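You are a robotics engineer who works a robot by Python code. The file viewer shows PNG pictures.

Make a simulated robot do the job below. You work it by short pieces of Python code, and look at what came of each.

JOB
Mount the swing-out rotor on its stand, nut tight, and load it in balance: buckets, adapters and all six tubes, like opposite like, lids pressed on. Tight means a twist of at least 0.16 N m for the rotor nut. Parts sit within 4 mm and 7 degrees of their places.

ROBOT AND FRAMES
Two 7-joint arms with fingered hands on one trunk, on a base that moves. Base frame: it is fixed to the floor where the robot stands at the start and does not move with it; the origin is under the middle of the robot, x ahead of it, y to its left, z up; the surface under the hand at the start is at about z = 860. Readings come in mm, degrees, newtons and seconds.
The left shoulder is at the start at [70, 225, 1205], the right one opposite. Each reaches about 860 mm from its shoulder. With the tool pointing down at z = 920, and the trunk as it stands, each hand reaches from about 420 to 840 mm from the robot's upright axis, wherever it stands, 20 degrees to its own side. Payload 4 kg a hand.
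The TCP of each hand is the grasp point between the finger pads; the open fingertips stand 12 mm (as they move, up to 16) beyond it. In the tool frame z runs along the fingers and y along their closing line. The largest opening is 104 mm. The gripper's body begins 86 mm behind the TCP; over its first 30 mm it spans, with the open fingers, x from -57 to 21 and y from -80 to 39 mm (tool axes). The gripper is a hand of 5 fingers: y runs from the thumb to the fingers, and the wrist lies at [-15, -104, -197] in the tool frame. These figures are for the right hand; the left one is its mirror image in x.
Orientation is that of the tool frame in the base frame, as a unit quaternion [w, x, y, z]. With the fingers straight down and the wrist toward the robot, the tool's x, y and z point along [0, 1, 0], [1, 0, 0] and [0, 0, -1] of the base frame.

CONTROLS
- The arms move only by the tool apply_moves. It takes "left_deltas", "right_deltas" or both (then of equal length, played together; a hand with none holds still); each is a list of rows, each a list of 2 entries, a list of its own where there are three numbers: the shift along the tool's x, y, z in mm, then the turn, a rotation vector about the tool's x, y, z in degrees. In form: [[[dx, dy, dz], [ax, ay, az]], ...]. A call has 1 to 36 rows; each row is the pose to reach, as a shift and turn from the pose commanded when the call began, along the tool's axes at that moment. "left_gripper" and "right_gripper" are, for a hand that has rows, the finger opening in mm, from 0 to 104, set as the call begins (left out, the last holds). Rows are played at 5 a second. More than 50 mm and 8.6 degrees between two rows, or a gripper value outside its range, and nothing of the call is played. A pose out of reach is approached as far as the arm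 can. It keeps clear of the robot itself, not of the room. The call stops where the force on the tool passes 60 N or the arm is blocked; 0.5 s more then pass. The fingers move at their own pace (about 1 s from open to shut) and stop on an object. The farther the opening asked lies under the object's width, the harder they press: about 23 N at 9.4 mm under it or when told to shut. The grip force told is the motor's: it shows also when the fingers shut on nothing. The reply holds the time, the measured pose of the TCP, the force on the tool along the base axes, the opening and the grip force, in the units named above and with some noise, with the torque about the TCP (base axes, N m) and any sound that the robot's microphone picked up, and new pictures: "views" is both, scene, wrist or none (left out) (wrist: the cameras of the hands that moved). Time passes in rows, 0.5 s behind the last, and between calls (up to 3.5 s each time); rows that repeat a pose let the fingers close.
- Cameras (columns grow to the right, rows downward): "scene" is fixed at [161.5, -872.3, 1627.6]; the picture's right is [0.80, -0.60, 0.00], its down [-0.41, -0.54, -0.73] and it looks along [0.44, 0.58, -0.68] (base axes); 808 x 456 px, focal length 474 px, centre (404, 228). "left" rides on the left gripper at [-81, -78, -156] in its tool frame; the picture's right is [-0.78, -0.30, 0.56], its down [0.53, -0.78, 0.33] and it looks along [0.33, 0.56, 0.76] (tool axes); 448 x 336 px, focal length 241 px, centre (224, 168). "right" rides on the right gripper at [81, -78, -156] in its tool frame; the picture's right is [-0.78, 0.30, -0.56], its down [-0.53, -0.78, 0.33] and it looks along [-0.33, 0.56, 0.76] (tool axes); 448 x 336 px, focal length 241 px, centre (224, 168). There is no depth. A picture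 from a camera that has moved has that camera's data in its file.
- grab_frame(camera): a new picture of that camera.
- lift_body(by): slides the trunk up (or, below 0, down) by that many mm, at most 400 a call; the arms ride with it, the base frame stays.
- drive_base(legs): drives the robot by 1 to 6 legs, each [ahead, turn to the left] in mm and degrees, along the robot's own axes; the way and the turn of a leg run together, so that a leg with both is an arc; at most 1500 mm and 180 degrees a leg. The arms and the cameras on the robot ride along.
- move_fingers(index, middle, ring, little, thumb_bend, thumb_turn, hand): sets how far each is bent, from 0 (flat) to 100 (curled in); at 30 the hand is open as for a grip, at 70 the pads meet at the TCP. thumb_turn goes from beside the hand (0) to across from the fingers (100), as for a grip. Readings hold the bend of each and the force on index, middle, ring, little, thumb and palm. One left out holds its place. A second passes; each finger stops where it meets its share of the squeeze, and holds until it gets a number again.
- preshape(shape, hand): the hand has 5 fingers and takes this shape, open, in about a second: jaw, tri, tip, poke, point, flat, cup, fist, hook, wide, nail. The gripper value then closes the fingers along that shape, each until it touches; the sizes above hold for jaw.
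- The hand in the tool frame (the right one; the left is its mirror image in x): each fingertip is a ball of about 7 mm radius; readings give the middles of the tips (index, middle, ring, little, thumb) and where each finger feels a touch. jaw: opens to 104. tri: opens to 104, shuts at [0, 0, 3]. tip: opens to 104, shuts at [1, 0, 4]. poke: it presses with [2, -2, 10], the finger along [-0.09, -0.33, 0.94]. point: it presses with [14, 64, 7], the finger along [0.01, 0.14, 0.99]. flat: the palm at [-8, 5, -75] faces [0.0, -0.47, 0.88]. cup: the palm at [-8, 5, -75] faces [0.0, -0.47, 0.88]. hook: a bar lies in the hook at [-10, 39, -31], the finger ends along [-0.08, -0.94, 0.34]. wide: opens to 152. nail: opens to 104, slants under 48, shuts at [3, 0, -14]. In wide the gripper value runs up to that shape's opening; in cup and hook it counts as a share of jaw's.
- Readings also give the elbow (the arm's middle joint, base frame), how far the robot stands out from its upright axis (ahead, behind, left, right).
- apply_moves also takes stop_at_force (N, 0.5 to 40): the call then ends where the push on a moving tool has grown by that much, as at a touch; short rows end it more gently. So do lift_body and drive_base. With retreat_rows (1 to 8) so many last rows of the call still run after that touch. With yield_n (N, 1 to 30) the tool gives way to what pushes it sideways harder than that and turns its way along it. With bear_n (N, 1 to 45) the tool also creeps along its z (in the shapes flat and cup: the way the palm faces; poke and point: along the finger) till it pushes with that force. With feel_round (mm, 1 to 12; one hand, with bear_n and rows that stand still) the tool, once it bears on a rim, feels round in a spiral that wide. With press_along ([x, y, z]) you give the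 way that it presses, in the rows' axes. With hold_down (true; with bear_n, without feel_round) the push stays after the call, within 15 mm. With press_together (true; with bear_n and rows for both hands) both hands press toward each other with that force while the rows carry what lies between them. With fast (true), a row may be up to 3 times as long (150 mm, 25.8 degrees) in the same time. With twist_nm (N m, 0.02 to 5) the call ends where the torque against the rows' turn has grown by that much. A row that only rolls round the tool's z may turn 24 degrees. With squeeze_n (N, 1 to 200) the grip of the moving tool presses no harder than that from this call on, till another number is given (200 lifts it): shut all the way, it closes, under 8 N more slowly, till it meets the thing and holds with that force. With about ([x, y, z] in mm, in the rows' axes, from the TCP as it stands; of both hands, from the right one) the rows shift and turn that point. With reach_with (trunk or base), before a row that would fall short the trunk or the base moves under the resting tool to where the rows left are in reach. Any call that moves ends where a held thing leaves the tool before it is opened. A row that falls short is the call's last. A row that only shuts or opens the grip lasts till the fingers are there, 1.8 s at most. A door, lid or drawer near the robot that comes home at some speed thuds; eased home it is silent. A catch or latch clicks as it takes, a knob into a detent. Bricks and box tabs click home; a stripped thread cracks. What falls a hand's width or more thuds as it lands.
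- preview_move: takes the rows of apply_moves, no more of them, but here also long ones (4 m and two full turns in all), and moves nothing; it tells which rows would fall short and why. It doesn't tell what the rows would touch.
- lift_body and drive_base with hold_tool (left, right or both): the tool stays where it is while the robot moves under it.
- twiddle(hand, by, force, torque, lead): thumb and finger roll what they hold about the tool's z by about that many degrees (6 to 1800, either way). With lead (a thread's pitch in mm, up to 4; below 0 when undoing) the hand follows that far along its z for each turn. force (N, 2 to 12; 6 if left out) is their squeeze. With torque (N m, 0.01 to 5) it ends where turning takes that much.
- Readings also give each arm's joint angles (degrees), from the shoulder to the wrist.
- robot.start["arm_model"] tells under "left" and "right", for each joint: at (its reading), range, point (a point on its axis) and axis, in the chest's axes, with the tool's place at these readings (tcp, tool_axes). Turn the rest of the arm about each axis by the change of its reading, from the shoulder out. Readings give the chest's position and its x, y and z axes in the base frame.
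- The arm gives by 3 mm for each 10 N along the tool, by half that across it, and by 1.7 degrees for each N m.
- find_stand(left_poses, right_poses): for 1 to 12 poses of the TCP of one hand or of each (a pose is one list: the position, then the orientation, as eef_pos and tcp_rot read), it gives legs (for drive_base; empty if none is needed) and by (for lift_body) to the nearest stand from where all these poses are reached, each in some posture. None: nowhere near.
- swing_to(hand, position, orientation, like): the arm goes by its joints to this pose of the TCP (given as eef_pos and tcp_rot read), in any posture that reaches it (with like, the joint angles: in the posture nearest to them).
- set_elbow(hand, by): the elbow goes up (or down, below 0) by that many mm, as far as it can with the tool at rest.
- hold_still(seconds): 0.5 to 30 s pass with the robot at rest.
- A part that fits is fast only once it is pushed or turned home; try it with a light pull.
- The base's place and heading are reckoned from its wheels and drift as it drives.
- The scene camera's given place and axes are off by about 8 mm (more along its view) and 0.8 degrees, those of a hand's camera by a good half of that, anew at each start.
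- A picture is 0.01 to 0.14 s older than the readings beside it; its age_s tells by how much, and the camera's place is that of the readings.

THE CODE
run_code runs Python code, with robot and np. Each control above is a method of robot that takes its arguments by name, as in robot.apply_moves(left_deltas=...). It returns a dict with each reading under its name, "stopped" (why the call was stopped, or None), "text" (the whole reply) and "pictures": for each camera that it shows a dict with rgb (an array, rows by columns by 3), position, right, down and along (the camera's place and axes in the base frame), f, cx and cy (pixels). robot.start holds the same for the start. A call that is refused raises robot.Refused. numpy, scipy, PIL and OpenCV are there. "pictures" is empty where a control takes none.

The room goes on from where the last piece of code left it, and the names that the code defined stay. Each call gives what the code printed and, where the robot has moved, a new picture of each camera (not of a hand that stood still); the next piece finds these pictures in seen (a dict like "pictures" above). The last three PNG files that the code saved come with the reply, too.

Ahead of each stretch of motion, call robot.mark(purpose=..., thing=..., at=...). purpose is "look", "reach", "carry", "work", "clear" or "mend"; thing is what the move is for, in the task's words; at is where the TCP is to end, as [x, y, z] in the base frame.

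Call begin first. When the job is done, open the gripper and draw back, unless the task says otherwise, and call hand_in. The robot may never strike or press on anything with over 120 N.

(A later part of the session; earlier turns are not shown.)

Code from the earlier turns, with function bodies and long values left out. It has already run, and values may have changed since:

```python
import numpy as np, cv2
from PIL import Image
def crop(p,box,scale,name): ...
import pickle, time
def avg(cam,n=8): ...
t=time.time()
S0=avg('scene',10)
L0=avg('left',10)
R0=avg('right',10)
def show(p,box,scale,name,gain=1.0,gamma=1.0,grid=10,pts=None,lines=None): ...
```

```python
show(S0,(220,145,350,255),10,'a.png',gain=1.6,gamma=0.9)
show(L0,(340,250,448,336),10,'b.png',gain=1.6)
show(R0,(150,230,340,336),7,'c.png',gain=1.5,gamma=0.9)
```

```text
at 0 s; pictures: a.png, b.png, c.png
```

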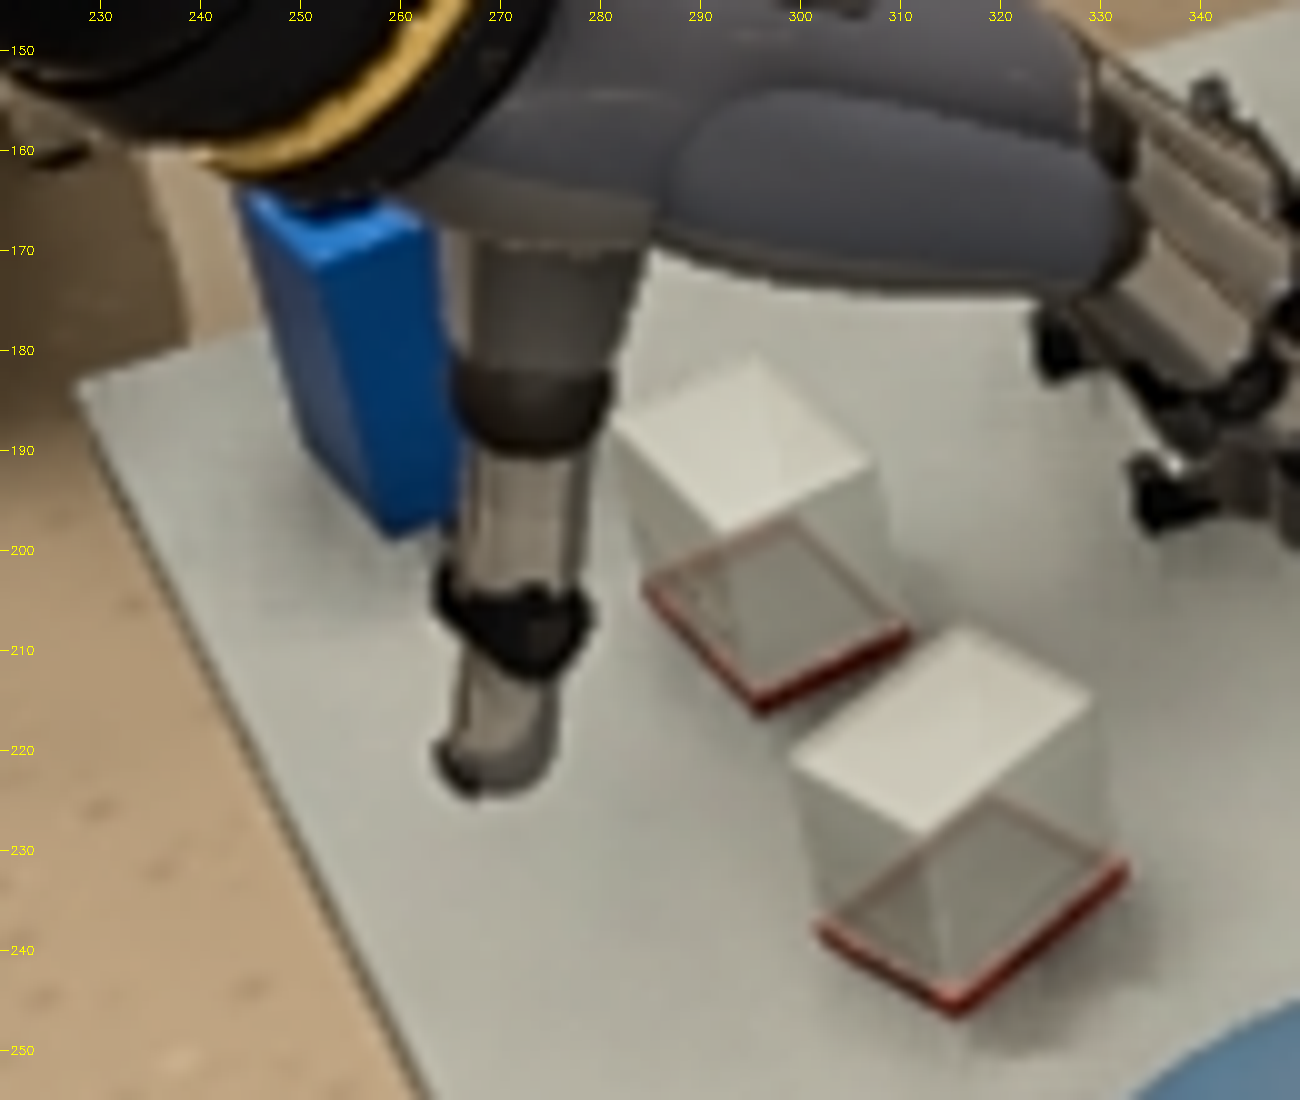

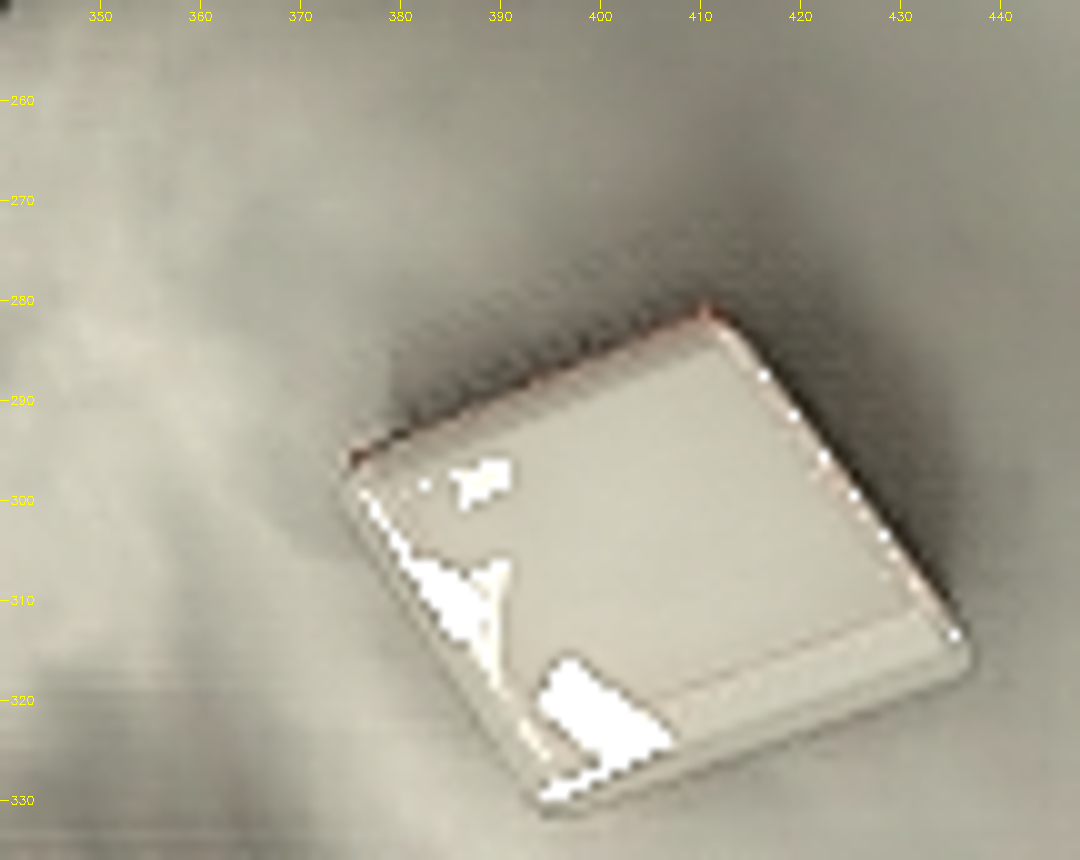

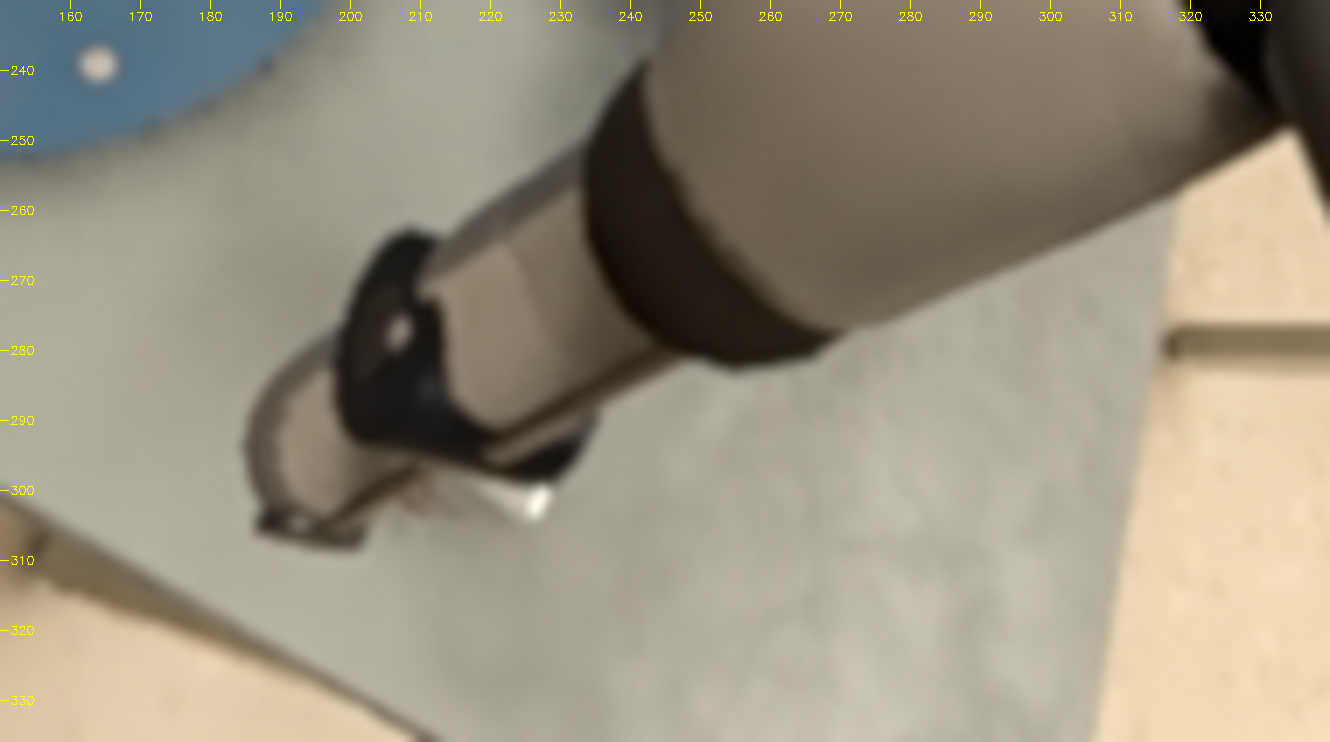

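```python
from scipy.spatial.transform import Rotation as Rot
from scipy.optimize import least_squares
np.set_printoptions(precision=2,suppress=True,linewidth=160)
CAL={'scene':np.zeros(6),'left':np.zeros(6),'right':np.zeros(6)}
S0['cam']='scene';L0['cam']='left';R0['cam']='right'
def campose(p,cal=None):
    c=(cal or CAL)[p['cam']]
    if '_R' not in p:
        R=np.array([p['right'],p['down'],p['along']]).T
        u,s,vt=np.linalg.svd(R); p['_R']=u@vt
    R=p['_R']
    return np.array(p['position'])+R@c[:3], R@Rot.from_rotvec(np.radians(c[3:6])).as_matrix()
def proj(p,X,cal=None):
    t,R=campose(p,cal)
    Y=(np.asarray(X,float)-t)@R
    return np.stack([p['cx']+p['f']*Y[...,0]/Y[...,2],p['cy']+p['f']*Y[...,1]/Y[...,2]],-1)
def ray(p,uv,cal=None):
    t,R=campose(p,cal)
    d=R@np.array([(uv[0]-p['cx'])/p['f'],(uv[1]-p['cy'])/p['f'],1.0])
    return t,d/np.linalg.norm(d)
def back(p,uv,z,cal=None):
    t,d=ray(p,uv,cal); return t+d*(z-t[2])/d[2]
def tri(obs,cal=None):
    A=np.zeros((3,3));b=np.zeros(3)
    for p,uv in obs:
        t,d=ray(p,uv,cal); M=np.eye(3)-np.outer(d,d);A+=M;b+=M@t
    X=np.linalg.solve(A,b)
    return X,[np.round(proj(p,X,cal)-uv,1) for p,uv in obs]
PT={
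'sA':[(S0,(396.5,245.2)),(R0,(141.4,124.4))],
'sB':[(S0,(438.2,297.6)),(R0,(203.0,173.7))],
'sC':[(S0,(362.1,333.8)),(R0,(164.0,239.0))],
'sD':[(S0,(326.1,274.3)),(R0,(82.7,185.0))],
'stud':[(S0,(379.5,255.4)),(R0,(169.7,163.0))],
'shoulder':[(S0,(380.0,271.3)),(R0,(159.8,171.2))],
'rk1':[(S0,(500.2,269.7)),(R0,(238.1,137.8))],
'G1':[(S0,(521.5,248.2)),(R0,(266,124.8))],
'G2':[(S0,(543.2,237.6)),(R0,(271.7,112.2))],
'O1':[(S0,(567.2,227.8)),(R0,(277,99))],
'Y1a':[(S0,(483.7,156.1)),(L0,(354.5,35.8)),(R0,(188.3,11.7))],
'Y1b':[(S0,(483.2,162.0)),(L0,(369.0,33.8)),(R0,(191.4,20.1))],
'rothole':[(S0,(369.2,167.5)),(L0,(328.1,183.9)),(R0,(50.0,5.3))],
'tablecorner':[(S0,(426.8,120.6)),(L0,(233,125.3))],
'nut':[(S0,(511,320.8)),(R0,(249.8,175.8))],
}
for k,o in PT.items(): print(k,*tri(o))
for uv in [(227.3,183.5),(426.8,120.6),(748,393),(262,255),(366,455)]: print(back(S0,uv,860))
```

```text
sA [ 596.23 -265.4   877.12] [array([-0.6,  0.8]), array([ 0.5, -0.9])]
sB [ 574.8  -435.9   879.36] [array([-0.4,  0.5]), array([ 0.3, -0.5])]
sC [ 405.48 -416.39  880.44] [array([-0.8,  0.5]), array([ 0.5, -0.8])]
sD [ 426.01 -246.14  878.24] [array([-1.1,  0.8]), array([ 1.2, -1.3])]
stud [ 500.79 -342.01  968.84] [array([-0.6,  0.7]), array([ 0.5, -0.9])]
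shoulder [ 500.77 -340.99  922.65] [array([-0.6,  0.6]), array([ 0.5, -0.8])]
rk1 [ 705.14 -474.12  909.08] [array([-0.3,  0.5]), array([ 0.2, -0.4])]
G1 [ 724.48 -498.76  981.07] [array([ 0. , -0.1]), array([-0. ,  0.1])]
G2 [ 778.88 -504.84  980.89] [array([-0.2,  0.4]), array([ 0.2, -0.3])]
O1 [ 844.21 -512.19  976.47] [array([-0.1,  0.2]), array([ 0.1, -0.2])]
Y1a [ 911.55 -202.48  948.89] [array([-1.3,  1.4]), array([-1.1, -2.3]), array([-0. ,  0.1])]
Y1b [ 893.17 -220.06  948.77] [array([-1.2,  1.4]), array([-0.9, -2.4]), array([-0.1,  0. ])]
rothole [694.03  -7.4  897.56] [array([-1.7,  0.9]), array([-0.9, -1.7]), array([ 0.9, -0.1])]
tablecorner [993.52 121.63 868.13] [array([-1.3,  1.5]), array([-1. , -1.9])]
nut [ 652.62 -560.98  874.96] [array([-0.4,  0.6]), array([ 0.2, -0.4])]
[388.11 203.7  860.  ]
[1011.43  136.85  860.  ]
[ 880.24 -906.72  860.  ]
[349.92 -94.21 860.  ]
[ 295.14 -595.88  860.  ]
at 0 s; pictures: none, as the robot has not moved
```

```python
def Rz(a): 
    c,s=np.cos(np.radians(a)),np.sin(np.radians(a)); return np.array([[c,-s,0],[s,c,0],[0,0,1.]])
# box observations: name -> list of (pic, level, uv)
BO={
'B1':[(S0,1,u) for u in [(422.4,133.6),(435.6,130.6),(445.3,140.3),(431.7,144.0)]]+[(S0,0,u) for u in [(421.7,156.3),(431.0,166.8),(444,163.3)]]+[(L0,1,u) for u in [(279.5,98.3),(302.8,86.2),(309.2,100.5),(284.0,113.3)]]+[(L0,0,u) for u in [(295.0,128.2),(318.6,117.2)]],
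'B2':[(S0,1,u) for u in [(444.2,174.7),(459.0,178.9),(449.5,192.9),(432.9,187.6)]]+[(S0,0,u) for u in [(432,211),(447.3,216.2)]]+[(L0,1,u) for u in [(403.2,59.2),(440.2,65.6),(423.0,88.0),(387.5,79.5)]]+[(L0,0,u) for u in [(389,101.8),(420.5,111.0)]]+[(R0,1,u) for u in [(161.7,33.3),(177.7,39.7),(178.2,59.2),(159.7,51.8)]]+[(R0,0,u) for u in [(149.5,71.5),(166,78.3)]],
'B3':[(S0,1,u) for u in [(469.8,216.6),(487.8,221.0),(480.0,238.3),(460.5,232.8)]]+[(S0,0,u) for u in [(458.6,256.6),(476.5,262.0)]]+[(R0,1,u) for u in [(205.5,88.2),(220.7,92.3),(224,113.7),(207.3,110.3)]]+[(R0,0,u) for u in [(192.3,106),(194,124),(209,128)]],
'B4':[(S0,1,u) for u in [(482.8,374.0),(501.7,394.7),(476.3,415.8),(456.7,394.7)]]+[(S0,0,u) for u in [(453.8,416),(472,436),(495.5,415.5)]],
'Y1':[(S0,1,u) for u in [(476.2,151.8),(492.2,153.3),(491.0,166.0),(475.0,164.4)]]+[(S0,0,u) for u in [(472.2,192.0),(486.6,193.8)]]+[(L0,1,u) for u in [(350.0,28.2),(379.7,23.6),(374.2,41.0),(344.4,44.3)]]+[(L0,0,u) for u in [(351.3,72.3),(377.3,71.0)]]+[(R0,1,u) for u in [(181.3,5.3),(193,8.8),(199.5,25.3),(185.7,22.5)]],
'Y2':[(S0,1,u) for u in [(558.0,316.6),(578.2,329.0),(564.2,348.7),(543.8,336.5)]]+[(S0,0,u) for u in [(534.2,364.3),(553.3,376.2)]],
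'U1':[(S0,1,u) for u in [(466.5,314.0),(485.9,322.5),(473.2,344.2),(453.7,335.5)]]+[(S0,0,u) for u in [(450.3,362.6),(469.0,371.7)]]+[(R0,1,(252.7,196.3)),(R0,0,(229.8,205.0)),(R0,0,(230.8,225.5))],
'U2':[(S0,1,(252.3,171.5)),(S0,1,(263.5,167.8)),(S0,0,(250,190)),(S0,0,(259.3,199.2))],
'D1':[(S0,0,u) for u in [(283.9,204.0),(296.0,216.8),(311.6,208.7)]]+[(S0,1,u) for u in [(281,186.7),(295.5,180.5),(307.3,191.2),(292.5,198.4)]]+[(L0,1,u) for u in [(437.7,316.5),(394.5,332.3)]]+[(L0,0,u) for u in [(374.7,296),(410.7,280.4)]],
'D2':[(S0,0,u) for u in [(301.5,238.6),(315.5,247.0),(333.0,232.5)]]+[(S0,1,u) for u in [(299,221),(317,207.3),(329.3,214.8),(312.3,228.8)]]+[(R0,0,u) for u in [(2.5,135.3),(37,144.5),(49.3,117.5)]]+[(R0,1,u) for u in [(15.5,87.3),(48.3,99.5),(34.3,129)]],
'D3':[(S0,0,u) for u in [(493.3,222),(514.2,232.7),(523.8,222.8)]]+[(S0,1,u) for u in [(497,204),(506.8,194.7),(527,205.8),(517.8,214.3)]]+[(L0,0,(427.5,34.5)),(R0,0,(202,82.5))],
'D4':[(S0,0,u) for u in [(367,394.5),(376.7,417.7),(408.7,404.8)]]+[(S0,1,u) for u in [(365.7,378.5),(397,366.5),(407,387),(375.5,400)]],
}
DIM={'B':np.array([56,44,65.]),'A':np.array([50,38,85.]),'D':np.array([58,46,45.])}
kind=lambda n:{'B':'B','Y':'A','U':'A','D':'D'}[n[0]]
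ZT=862.
SG=np.array([[1,1],[-1,1],[-1,-1],[1,-1]])
def corner(pose,dim,zt,lev,i,shrink=0):
    return np.array([pose[0],pose[1],zt])+Rz(pose[2])@np.array([SG[i,0]*(dim[0]/2-shrink),SG[i,1]*(dim[1]/2-shrink),lev*dim[2]])
POSE={};ASSOC={}
for n,ob in BO.items():
    dim=DIM[kind(n)]
    c=np.mean([back(p,uv,ZT+lev*dim[2]) for p,lev,uv in ob],0)
    best=None
    for yaw in range(0,180,15):
        def f(x): return np.concatenate([min([proj(p,corner(x,dim,ZT,lev,i))-uv for i in range(4)],key=np.linalg.norm) for p,lev,uv in ob])
        r=least_squares(f,[c[0],c[1],yaw],max_nfev=15)
        if best is None or r.cost<best.cost: best=r
    POSE[n]=best.x
    ASSOC[n]=[int(np.argmin([np.linalg.norm(proj(p,corner(best.x,dim,ZT,lev,i))-uv) for i in range(4)])) for p,lev,uv in ob]
names=list(BO); pn=[k for k in PT if k!='nut']
x0=np.concatenate([np.zeros(18),[ZT],DIM['B'],DIM['A'],DIM['D'],[1.5]]+[POSE[n] for n in names]+[tri(PT[k])[0] for k in pn])
def unpack(x):
    cal={'scene':x[:6],'left':x[6:12],'right':x[12:18]}
    dim={'B':x[19:22],'A':x[22:25],'D':x[25:28]}
    pose={n:x[29+3*i:32+3*i] for i,n in enumerate(names)}
    o=29+3*len(names)
    pts={k:x[o+3*i:o+3*i+3] for i,k in enumerate(pn)}
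    return cal,x[18],dim,x[28],pose,pts
def res(x):
    cal,zt,dim,sh,pose,pts=unpack(x); r=[]
    r+=list(cal['scene']/[5,5,8,.5,.5,.5])+list(cal['left']/[3,3,4,.3,.3,.3])+list(cal['right']/[3,3,4,.3,.3,.3])
    r.append((zt-860)/4)
    for n in names:
        for (p,lev,uv),i in zip(BO[n],ASSOC[n]):
            r+=list((proj(p,corner(pose[n],dim[kind(n)],zt,lev,i,sh if (n[0]=='D' and lev==1) else 0),cal)-uv)/0.5)
    for k in pn:
        for p,uv in PT[k]: r+=list((proj(p,pts[k],cal)-uv)/(0.2 if k[0]=='s' else 0.4))
    z=[pts[k][2] for k in ['sA','sB','sC','sD']]; r+=list((z-np.mean(z))/0.1)
    cxy=np.mean([pts[k][:2] for k in ['sA','sB','sC','sD']],0)
    r+=list((pts['stud'][:2]-cxy)/0.2)+list((pts['shoulder'][:2]-cxy)/0.2)
    r.append((pts['tablecorner'][2]-zt)/0.5)
    return np.array(r)
sol=least_squares(res,x0,loss='soft_l1')
cal,ZT,DIM,sh,POSE,PTS=unpack(sol.x)
print(np.sqrt(np.mean(sol.fun**2)),cal,ZT,DIM,sh,sep='\n')
for n in names: print(n,POSE[n])
for k in pn: print(k,PTS[k])
cov=np.linalg.inv(sol.jac.T@sol.jac); print(np.sqrt(np.diag(cov))[:35])
CAL={k:v.copy() for k,v in cal.items()}
```

```text
0.7504967512645255
{'scene': array([ 1.67, -1.67, -2.6 , -0.38, -0.24, -0.12]), 'left': array([-0.84, -0.6 , -1.44,  0.17,  0.06, -0.07]), 'right': array([-2.44,  1.64,  3.89,  0.01,  0.09,  0.08])}
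861.6282869968502
{'B': array([55.92, 42.18, 72.66]), 'A': array([51.44, 37.3 , 86.76]), 'D': array([58.25, 44.44, 56.33])}
1.3810345738482805
B1 [879.41 -45.99  78.34]
B2 [ 774.91 -219.79   24.66]
B3 [ 724.9  -371.45   29.63]
B4 [ 470.73 -656.11  181.2 ]
Y1 [ 900.66 -212.98   43.27]
Y2 [ 652.36 -661.92   13.27]
U1 [ 533.71 -563.41  203.26]
U2 [435.78 107.94  93.16]
D1 [483.14  -2.18  92.71]
D2 [ 472.29 -121.63   16.71]
D3 [ 859.88 -355.13  102.74]
D4 [ 370.89 -545.75  167.15]
sA [ 593.42 -266.77  874.51]
sB [ 573.79 -436.64  874.52]
sC [ 404.45 -417.04  874.52]
sD [ 423.86 -246.99  874.5 ]
stud [ 498.91 -342.1   965.24]
shoulder [ 498.89 -341.8   919.  ]
rk1 [ 703.63 -474.83  905.39]
G1 [ 722.66 -499.4   977.6 ]
G2 [ 777.23 -505.36  977.58]
O1 [ 842.11 -512.76  973.33]
Y1a [ 909.68 -204.1   947.4 ]
Y1b [ 891.48 -221.62  947.2 ]
rothole [693.59  -8.1  893.17]
tablecorner [994.5  122.7  861.77]
[3.71 2.96 5.92 0.11 0.18 0.15 2.81 2.6  2.89 0.24 0.2  0.19 2.83 2.57 2.93 0.16 0.17 0.17 3.45 0.57 0.47 0.7  0.62 0.51 0.82 0.61 0.52 0.73 0.28 4.55 3.31
 0.86 3.85 2.94 0.58]
at 0 s; pictures: none, as the robot has not moved
```

```python
Lp=lambda X,Y:(260+X/7,110+Y/7)
Sp=lambda X,Y:(320+X/10,115+Y/10)
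Rp=lambda X,Y:(X/6,Y/6)
T={'tipE1 top':[(L0,Lp(858,243)),(S0,Sp(800,768)),(R0,Rp(657,288))],
'tipE2 top':[(L0,Lp(1008,482)),(S0,Sp(548,850)),(R0,Rp(510,365))],
'tipS top':[(L0,Lp(822,897)),(S0,Sp(148,768)),(R0,Rp(74,278))],
'tipN1 top':[(L0,Lp(457,155)),(S0,Sp(928,518)),(R0,Rp(627,55))],
'tipN2 top':[(L0,Lp(245,258)),(S0,Sp(806,383))],
'tipW1 top':[(L0,Lp(97,562)),(S0,Sp(440,320))],
'tipW2 top':[(L0,Lp(160,775)),(S0,Sp(208,388))],
'platecorner SE':[(L0,Lp(665,618)),(S0,Sp(420,695))],
'plate corner NE':[(L0,Lp(590,378)),(S0,Sp(670,618))],
'hubcentre':[(L0,Lp(480,517)),(S0,Sp(495,530)),(R0,Rp(300,35))],
}
for k,o in T.items(): print(k,*tri(o))
# rectified top view of the rotor
def ortho(p,c,half,z,name=None,scale=5,yaw=0,gain=1.5,gamma=0.7,step=10):
    n=int(2*half*scale)
    g=(np.arange(n)+0.5)/scale-half
    # image: up=+x', left=+y'
    X=-g[:,None]*np.ones((1,n)); Y=-g[None,:]*np.ones((n,1))
    W=np.stack([X,Y,np.zeros_like(X)],-1)@Rz(yaw).T+[c[0],c[1],z]
    uv=proj(p,W)
    a=(p['rgbf'] if 'rgbf' in p else p['rgb']).astype(np.float32)
    im=cv2.remap(a,(uv[...,0]-0.5).astype(np.float32),(uv[...,1]-0.5).astype(np.float32),cv2.INTER_CUBIC)
    im=np.clip(255*(np.clip(im*gain,0,255)/255)**gamma,0,255).astype(np.uint8)
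    im=np.ascontiguousarray(im)
    for t in range(-int(half)//step*step+step,int(half),step):
        P=int(round((half-t)*scale))
        cv2.line(im,(P,0),(P,8),(255,255,0),1); cv2.putText(im,str(t),(P-10,20),cv2.FONT_HERSHEY_SIMPLEX,0.35,(255,255,0),1)
        cv2.line(im,(0,P),(8,P),(255,255,0),1); cv2.putText(im,str(t),(10,P+4),cv2.FONT_HERSHEY_SIMPLEX,0.35,(255,255,0),1)
    cv2.drawMarker(im,(n//2,n//2),(255,0,255),cv2.MARKER_CROSS,11,1)
    if name: Image.fromarray(im).save(name)
    return im
ortho(L0,(693.6,-8.1),125,880,'a.png',scale=4.4,yaw=-13)
show(S0,(365,248,395,282),30,'b.png',gain=1.0,gamma=0.7,grid=5)
show(R0,(145,155,180,185),30,'c.png',gain=1.1,gamma=0.8,grid=5)
```

```text
tipE1 top [ 710.62 -124.05  879.56] [array([0.4, 1.4]), array([ 0.7, -0.4]), array([ 0.3, -0.1])]
tipE2 top [ 640.7  -113.14  880.65] [array([0. , 0.8]), array([ 0.4, -0.4]), array([0.3, 0.4])]
tipS top [576.87 -25.11 879.37] [array([-0.4,  0.1]), array([-0.3, -0.1]), array([0.9, 0.4])]
tipN1 top [798.79 -59.94 879.76] [array([0.1, 0.9]), array([ 0.2, -0. ]), array([ 0.5, -0.2])]
tipN2 top [808.19   7.49 882.49] [array([0.1, 0.3]), array([ 0.2, -0.2])]
tipW1 top [744.64  94.67 881.78] [array([0.1, 0.2]), array([ 0.2, -0.1])]
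tipW2 top [676.1  106.65 880.5 ] [array([0.1, 0.3]), array([ 0.2, -0.1])]
platecorner SE [653.08 -33.23 871.4 ] [array([-0. , -0.1]), array([-0.1,  0. ])]
plate corner NE [718.28 -53.3  878.75] [array([-0. , -0.1]), array([-0.1,  0. ])]
hubcentre [693.82  -8.6  891.78] [array([-0.2,  0.1]), array([-0.2, -0. ]), array([0.4, 0.2])]
at 0 s; pictures: a.png, b.png, c.png
```

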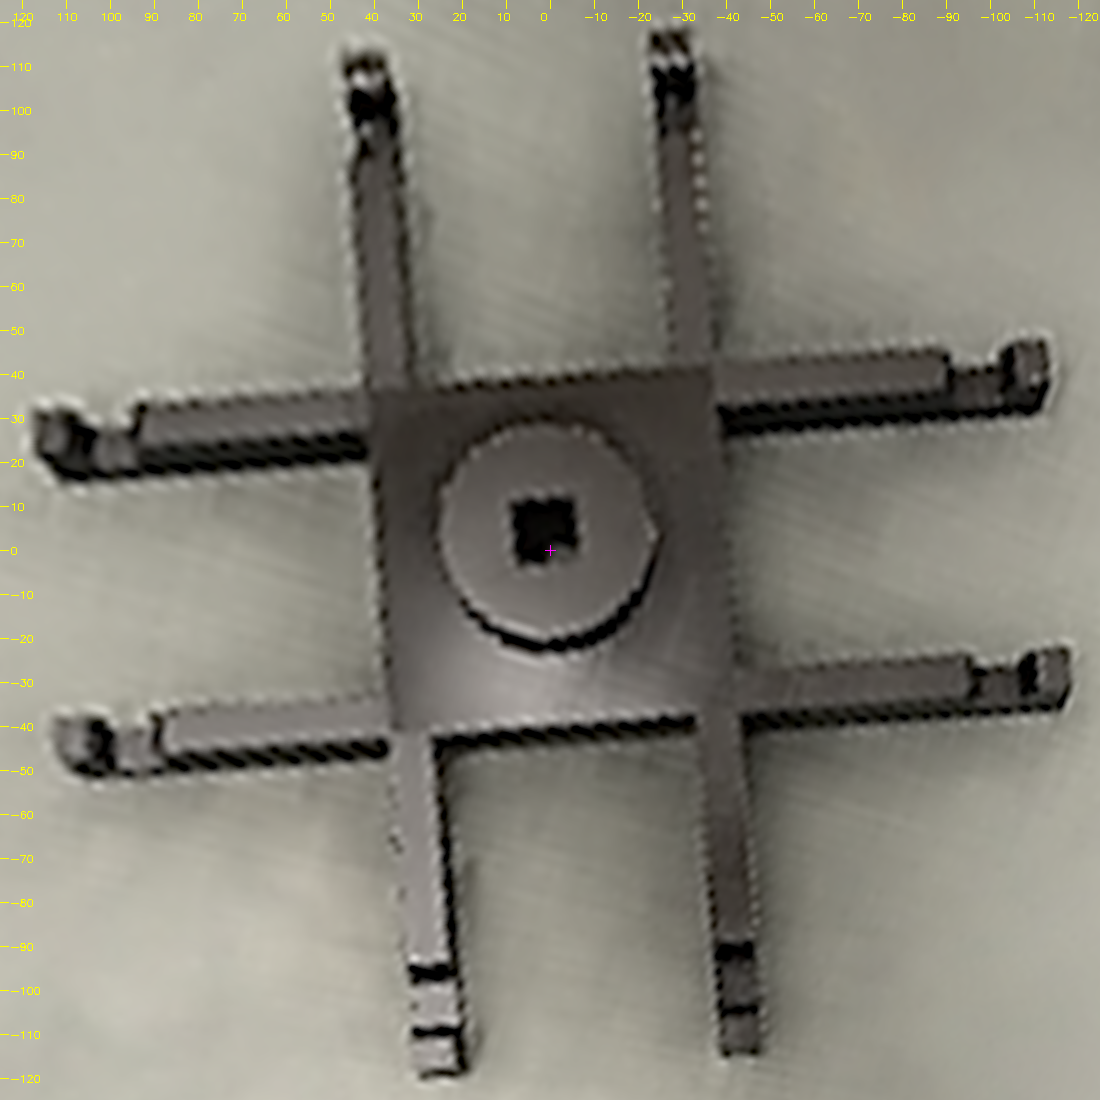

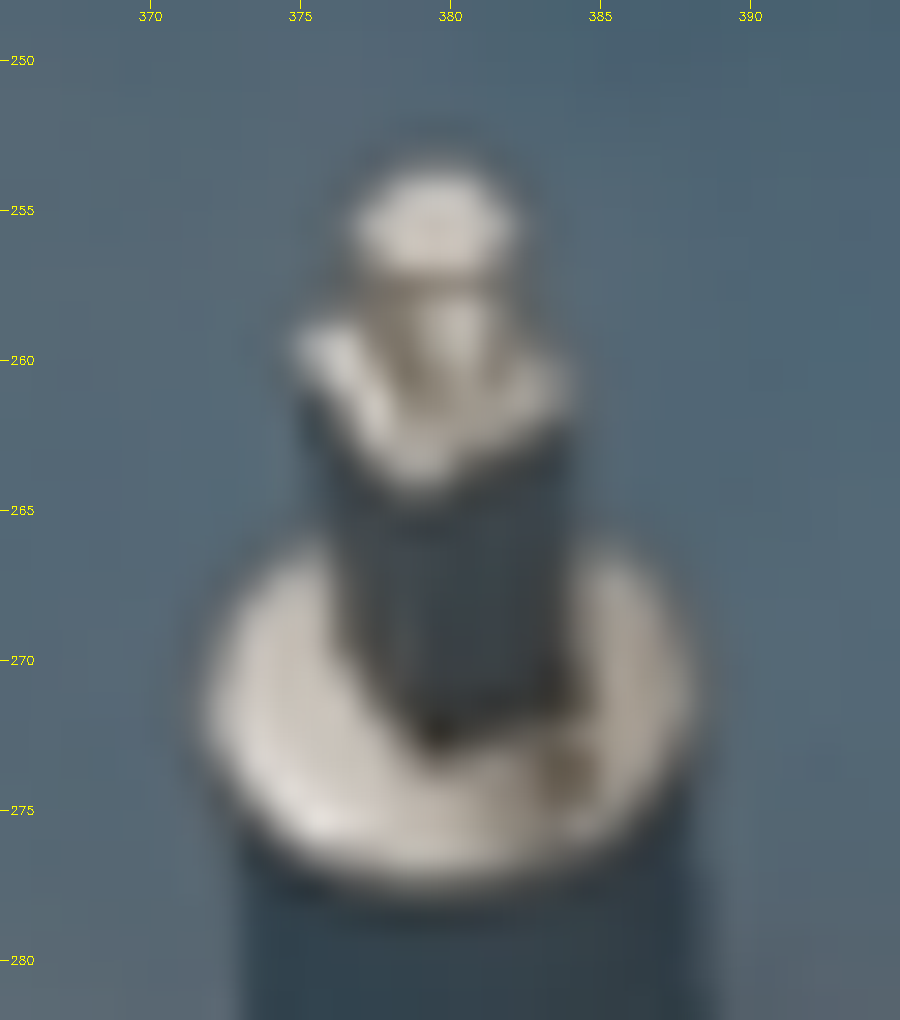

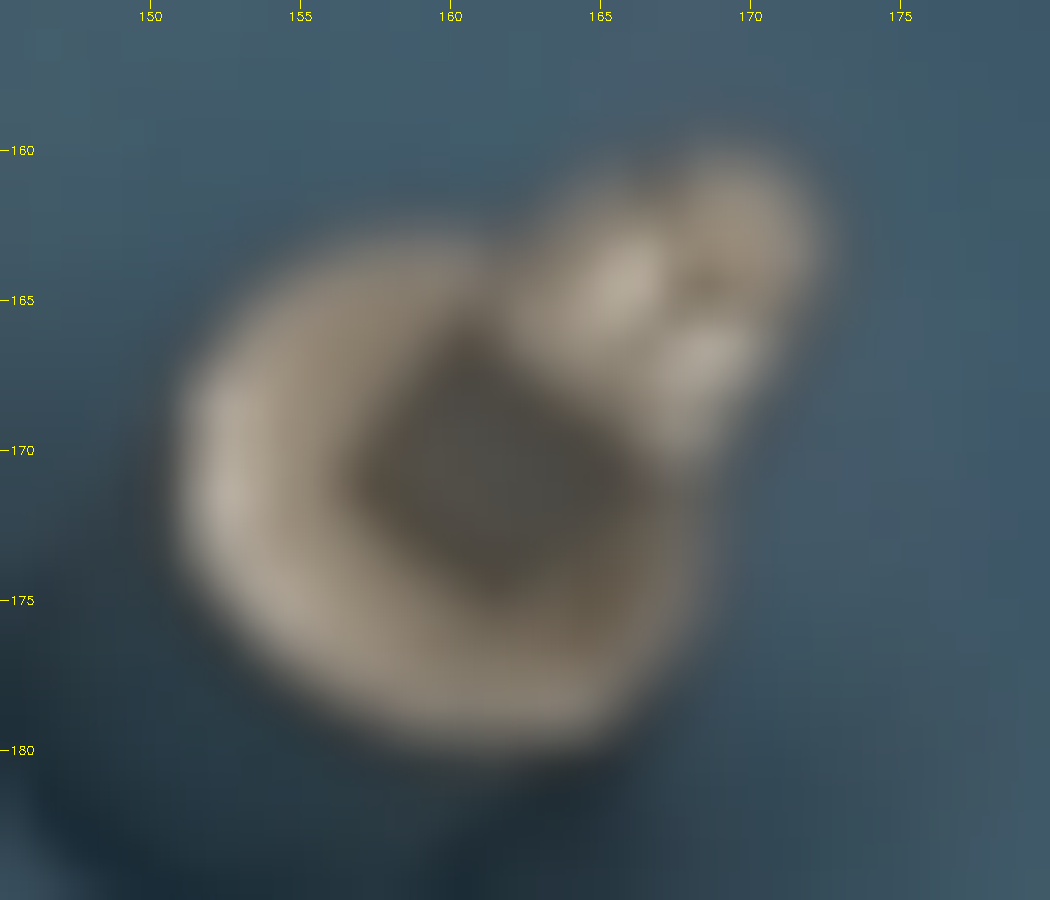

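```python
AM=robot.start['arm_model']
def fk(side,q,full=False):
    m=AM[side]; R=np.eye(3); t=np.zeros(3); pts=[];axs=[]
    for i in range(7):
        a=np.array(m['axis'][i]);a/=np.linalg.norm(a);p=np.array(m['point'][i])
        pts.append(R@p+t);axs.append(R@a)
        Ri=Rot.from_rotvec(a*np.radians(q[i]-m['at'][i])).as_matrix()
        t=R@(p-Ri@p)+t; R=R@Ri
    T=np.array(m['tool_axes']).T
    if full: return R@np.array(m['tcp'])+t,R@T,np.array(pts),np.array(axs)
    return R@np.array(m['tcp'])+t,R@T
def Rdown(psi): return Rz(psi)@np.array([[0,1,0],[1,0,0],[0,0,-1.]])
def ik(side,p,R,q0,margin=3,it=80):
    rg=np.array(AM[side]['range']);lo=rg[:,0]+margin;hi=rg[:,1]-margin
    q=np.clip(np.array(q0,float),lo,hi)
    for k in range(it):
        P,Q,pts,axs=fk(side,q,True)
        e=np.concatenate([p-P,200*Rot.from_matrix(R@Q.T).as_rotvec()])
        if np.linalg.norm(e)<0.3: break
        J=np.concatenate([np.cross(axs,P-pts).T,200*axs.T])
        free=np.ones(7)
        for _ in range(2):
            Jf=J*free
            dq=np.degrees(Jf.T@np.linalg.solve(Jf@Jf.T+100*np.eye(6),e))
            hit=((q<=lo)&(dq<0))|((q>=hi)&(dq>0))
            if not hit.any(): break
            free[hit]=0
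        dq*=min(1,15/max(1e-9,np.abs(dq).max()))
        q=np.clip(q+dq,lo,hi)
    return q,np.linalg.norm(e)
for s in ['left','right']:
    P,Q,pts,axs=fk(s,AM[s]['at'],True)
    print(s,np.linalg.norm(pts[3]-pts[1]),np.linalg.norm(pts[5]-pts[3]),np.linalg.norm(pts[6]-pts[5]),Q.T@(pts[5]-P),Q.T@(pts[6]-P))
    q=np.array(AM[s]['at']);q[3]=2; P,Q,pts,axs=fk(s,q,True);print(np.linalg.norm(pts[5]-pts[1]))
    q[3]=144; P,Q,pts,axs=fk(s,q,True);print(np.linalg.norm(pts[5]-pts[1]))
show(S0,(0,0,404,456),2.6,'a.png',gain=1.8,gamma=0.7,grid=50)
# other positions
for k,uv,z in [('G1',(521.5,248.2),977.6),('G2',(543.2,237.6),977.6),('G3',(543.3,267.8),977.6),('G4',(565.4,256.7),977.6),('O1',(567.2,227.8),973.3),('O2',(589.5,246.3),973.3)]:
    print(k,back(S0,uv,z))
print(tri(PT['nut']))
print('pin',tri([(L0,(439.5,83)),(S0,(439.3,197.3)),(R0,(166.5,62.3))]), tri([(L0,(313.7,95.3)),(S0,(439.6,148.7))]))
for uv in [(227.3,183.5),(426.8,120.6),(748,393),(262,255),(366,455)]: print(back(S0,uv,ZT))
```

```text
left 330.5963853401909 310.64465229583465 54.98017824634622 [  14.98 -104.46 -197.22] [  14.98  -71.37 -153.32]
640.5927577949717
236.55458606061188
right 330.58850554730424 310.6217313711325 54.980178246346206 [ -15.04 -104.48 -197.26] [ -15.03  -71.41 -153.34]
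640.5596184046448
236.59325123636185
G1 [ 721.89 -499.82  977.6 ]
G2 [ 777.49 -505.23  977.6 ]
G3 [ 716.68 -558.73  977.6 ]
G4 [ 771.5  -564.82  977.6 ]
O1 [ 841.98 -512.82  973.3 ]
O2 [ 834.86 -572.74  973.3 ]
(array([ 651.97, -561.97,  870.38]), [array([-0.1,  0.1]), array([ 0.1, -0.1])])
pin (array([ 739.73, -236.31,  921.52]), [array([-0.6,  0.2]), array([-0.2, -0.4]), array([0.4, 0.6])]) (array([868.3 , -83.54, 921.23]), [array([-0.1, -0.3]), array([-0.2,  0.2])])
[379.02 193.1  861.63]
[995.85 125.79 861.63]
[ 875.54 -908.55  861.63]
[ 342.75 -101.64  861.63]
[ 290.86 -600.61  861.63]
at 0 s; pictures: a.png
```

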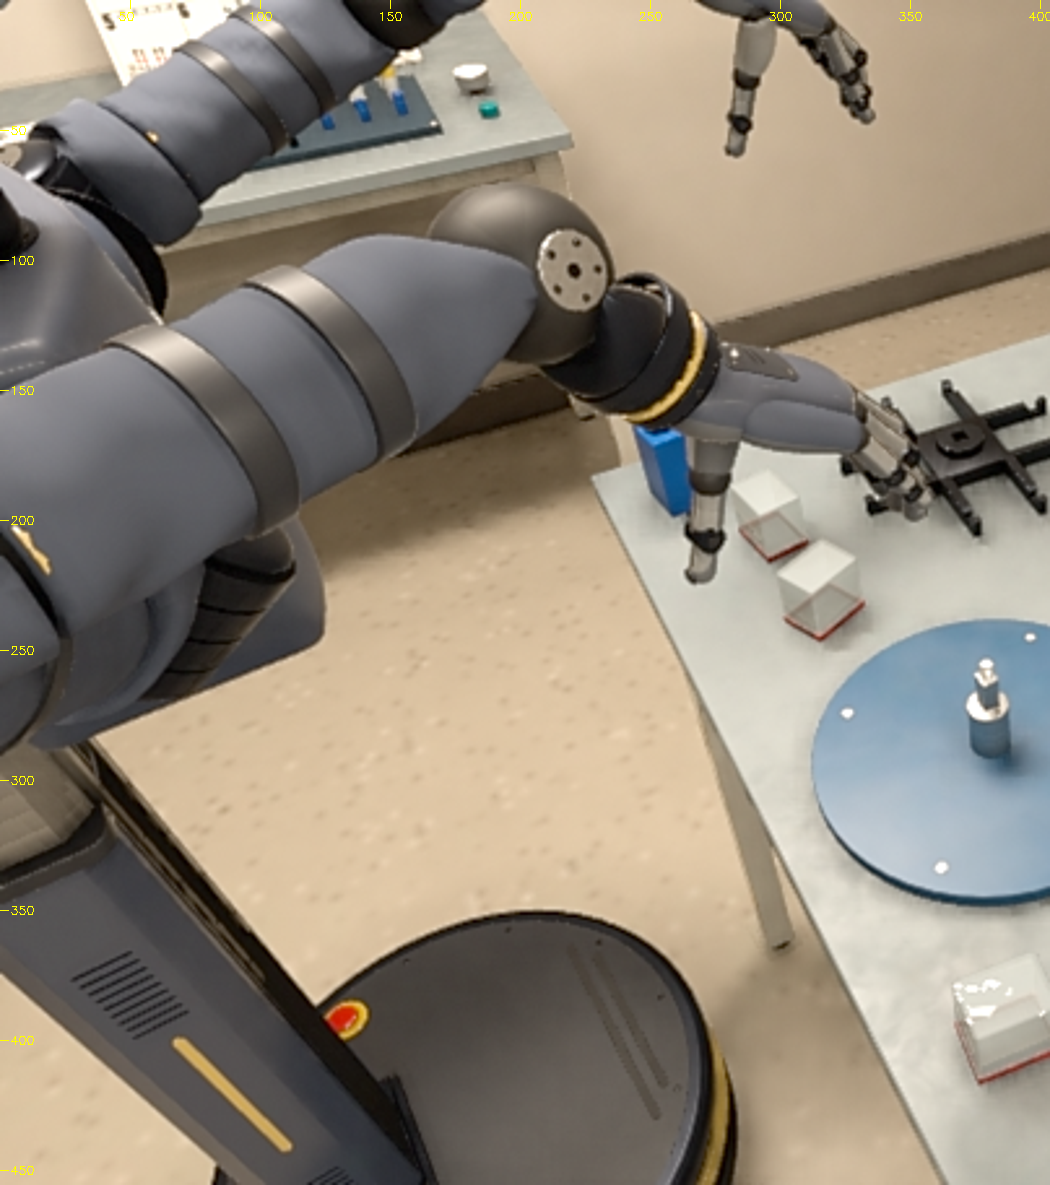

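```python
def quat(R):
    q=Rot.from_matrix(R).as_quat(); return [q[3],q[0],q[1],q[2]]
def pose7(p,psi): return [float(v) for v in list(p)+quat(Rdown(psi))]
C=np.array([498.9,-342.0]); YAW=-6.6
def slot(k,r=97.5):
    a=np.radians(YAW+{'N':0,'W':90,'S':180,'E':270}[k]); return C+r*np.array([np.cos(a),np.sin(a)])
def P3(xy,z): return [xy[0],xy[1],z]
def fs(**k):
    try:
        r=robot.find_stand(**k); print(r['text'] if isinstance(r,dict) else r)
    except Exception as e: print('ERR',e)
Rp_=[pose7([879,-46,930],-11.7),pose7([901,-213,945],-46.7),pose7([835,-573,975],-20),pose7([860,-355,910],12.7),pose7(P3(slot('S'),935),-6.6),pose7(P3(slot('E'),935),83.4),pose7([471,-656,930],91.2),pose7([371,-546,910],77.2),pose7([694,-8,872],-9.7)]
fs(right_poses=Rp_)
fs(right_poses=Rp_[1:])
Lp_=[pose7([879,-46,930],-11.7),pose7([775,-220,930],-65.3),pose7(P3(slot('W'),935),-96.6),pose7([436,108,945],3.2),pose7(P3(slot('N'),935),-6.6),pose7([483,-2,910],2.7),pose7([472,-122,910],-73.3)]
fs(left_poses=Lp_)
fs(left_poses=Lp_,right_poses=Rp_[1:])
fs(left_poses=Lp_,right_poses=Rp_[2:])
```

```text
legs: [[0.0, -26.6], [335.4, 0.0], [0.0, 56.6]]
by: 100.0
legs: [[0.0, -26.6], [335.4, 0.0], [0.0, 41.6]]
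by: 200.0
legs: [[0.0, -36.9], [375.0, 0.0], [0.0, 36.9]]
by: 200.0
legs: [[0.0, -36.9], [375.0, 0.0], [0.0, 51.9]]
by: 200.0
legs: [[0.0, -36.9], [375.0, 0.0], [0.0, 51.9]]
by: 200.0
at 0 s; pictures: scene
```

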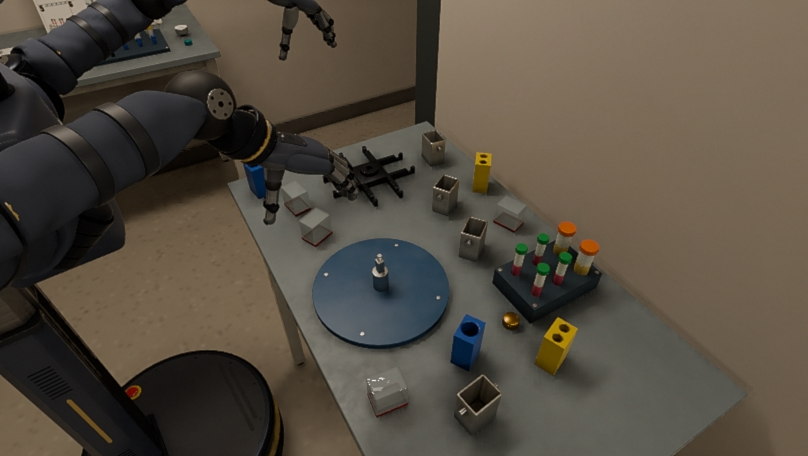

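```python
Z0={}
for s in ['left','right']:
    P,Q,pts,axs=fk(s,np.zeros(7),True); Z0[s]=(P,Q,pts,axs); print(s,P,'\n',Q,'\n',pts,'\n',axs)
```

```text
left [  34.62  210.11 -860.28] 
 [[-0.   0.8 -0.6]
 [ 1.   0.  -0. ]
 [-0.  -0.6 -0.8]] 
 [[  69.8   155.1     0.1 ]
 [  69.81  225.1     0.09]
 [  69.79  225.16  -98.9 ]
 [  89.87  225.15 -329.9 ]
 [  69.84  225.11 -429.08]
 [  69.87  225.13 -639.9 ]
 [  69.88  225.12 -694.88]] 
 [[ 0. -1.  0.]
 [ 1.  0.  0.]
 [-0.  0.  1.]
 [ 0. -1.  0.]
 [-0.  0.  1.]
 [-0. -1.  0.]
 [-0.  0.  1.]]
right [  34.77 -210.03 -860.29] 
 [[-0.   0.8 -0.6]
 [ 1.   0.  -0. ]
 [-0.  -0.6 -0.8]] 
 [[  69.8  -154.9     0.1 ]
 [  69.8  -224.9     0.1 ]
 [  69.81 -224.93  -98.86]
 [  89.89 -224.98 -329.88]
 [  69.9  -224.98 -429.11]
 [  69.96 -225.01 -639.86]
 [  69.97 -225.01 -694.84]] 
 [[ 0. -1.  0.]
 [-1. -0. -0.]
 [ 0. -0. -1.]
 [ 0. -1.  0.]
 [ 0. -0. -1.]
 [ 0. -1.  0.]
 [ 0. -0. -1.]]
at 0 s; pictures: none, as the robot has not moved
```

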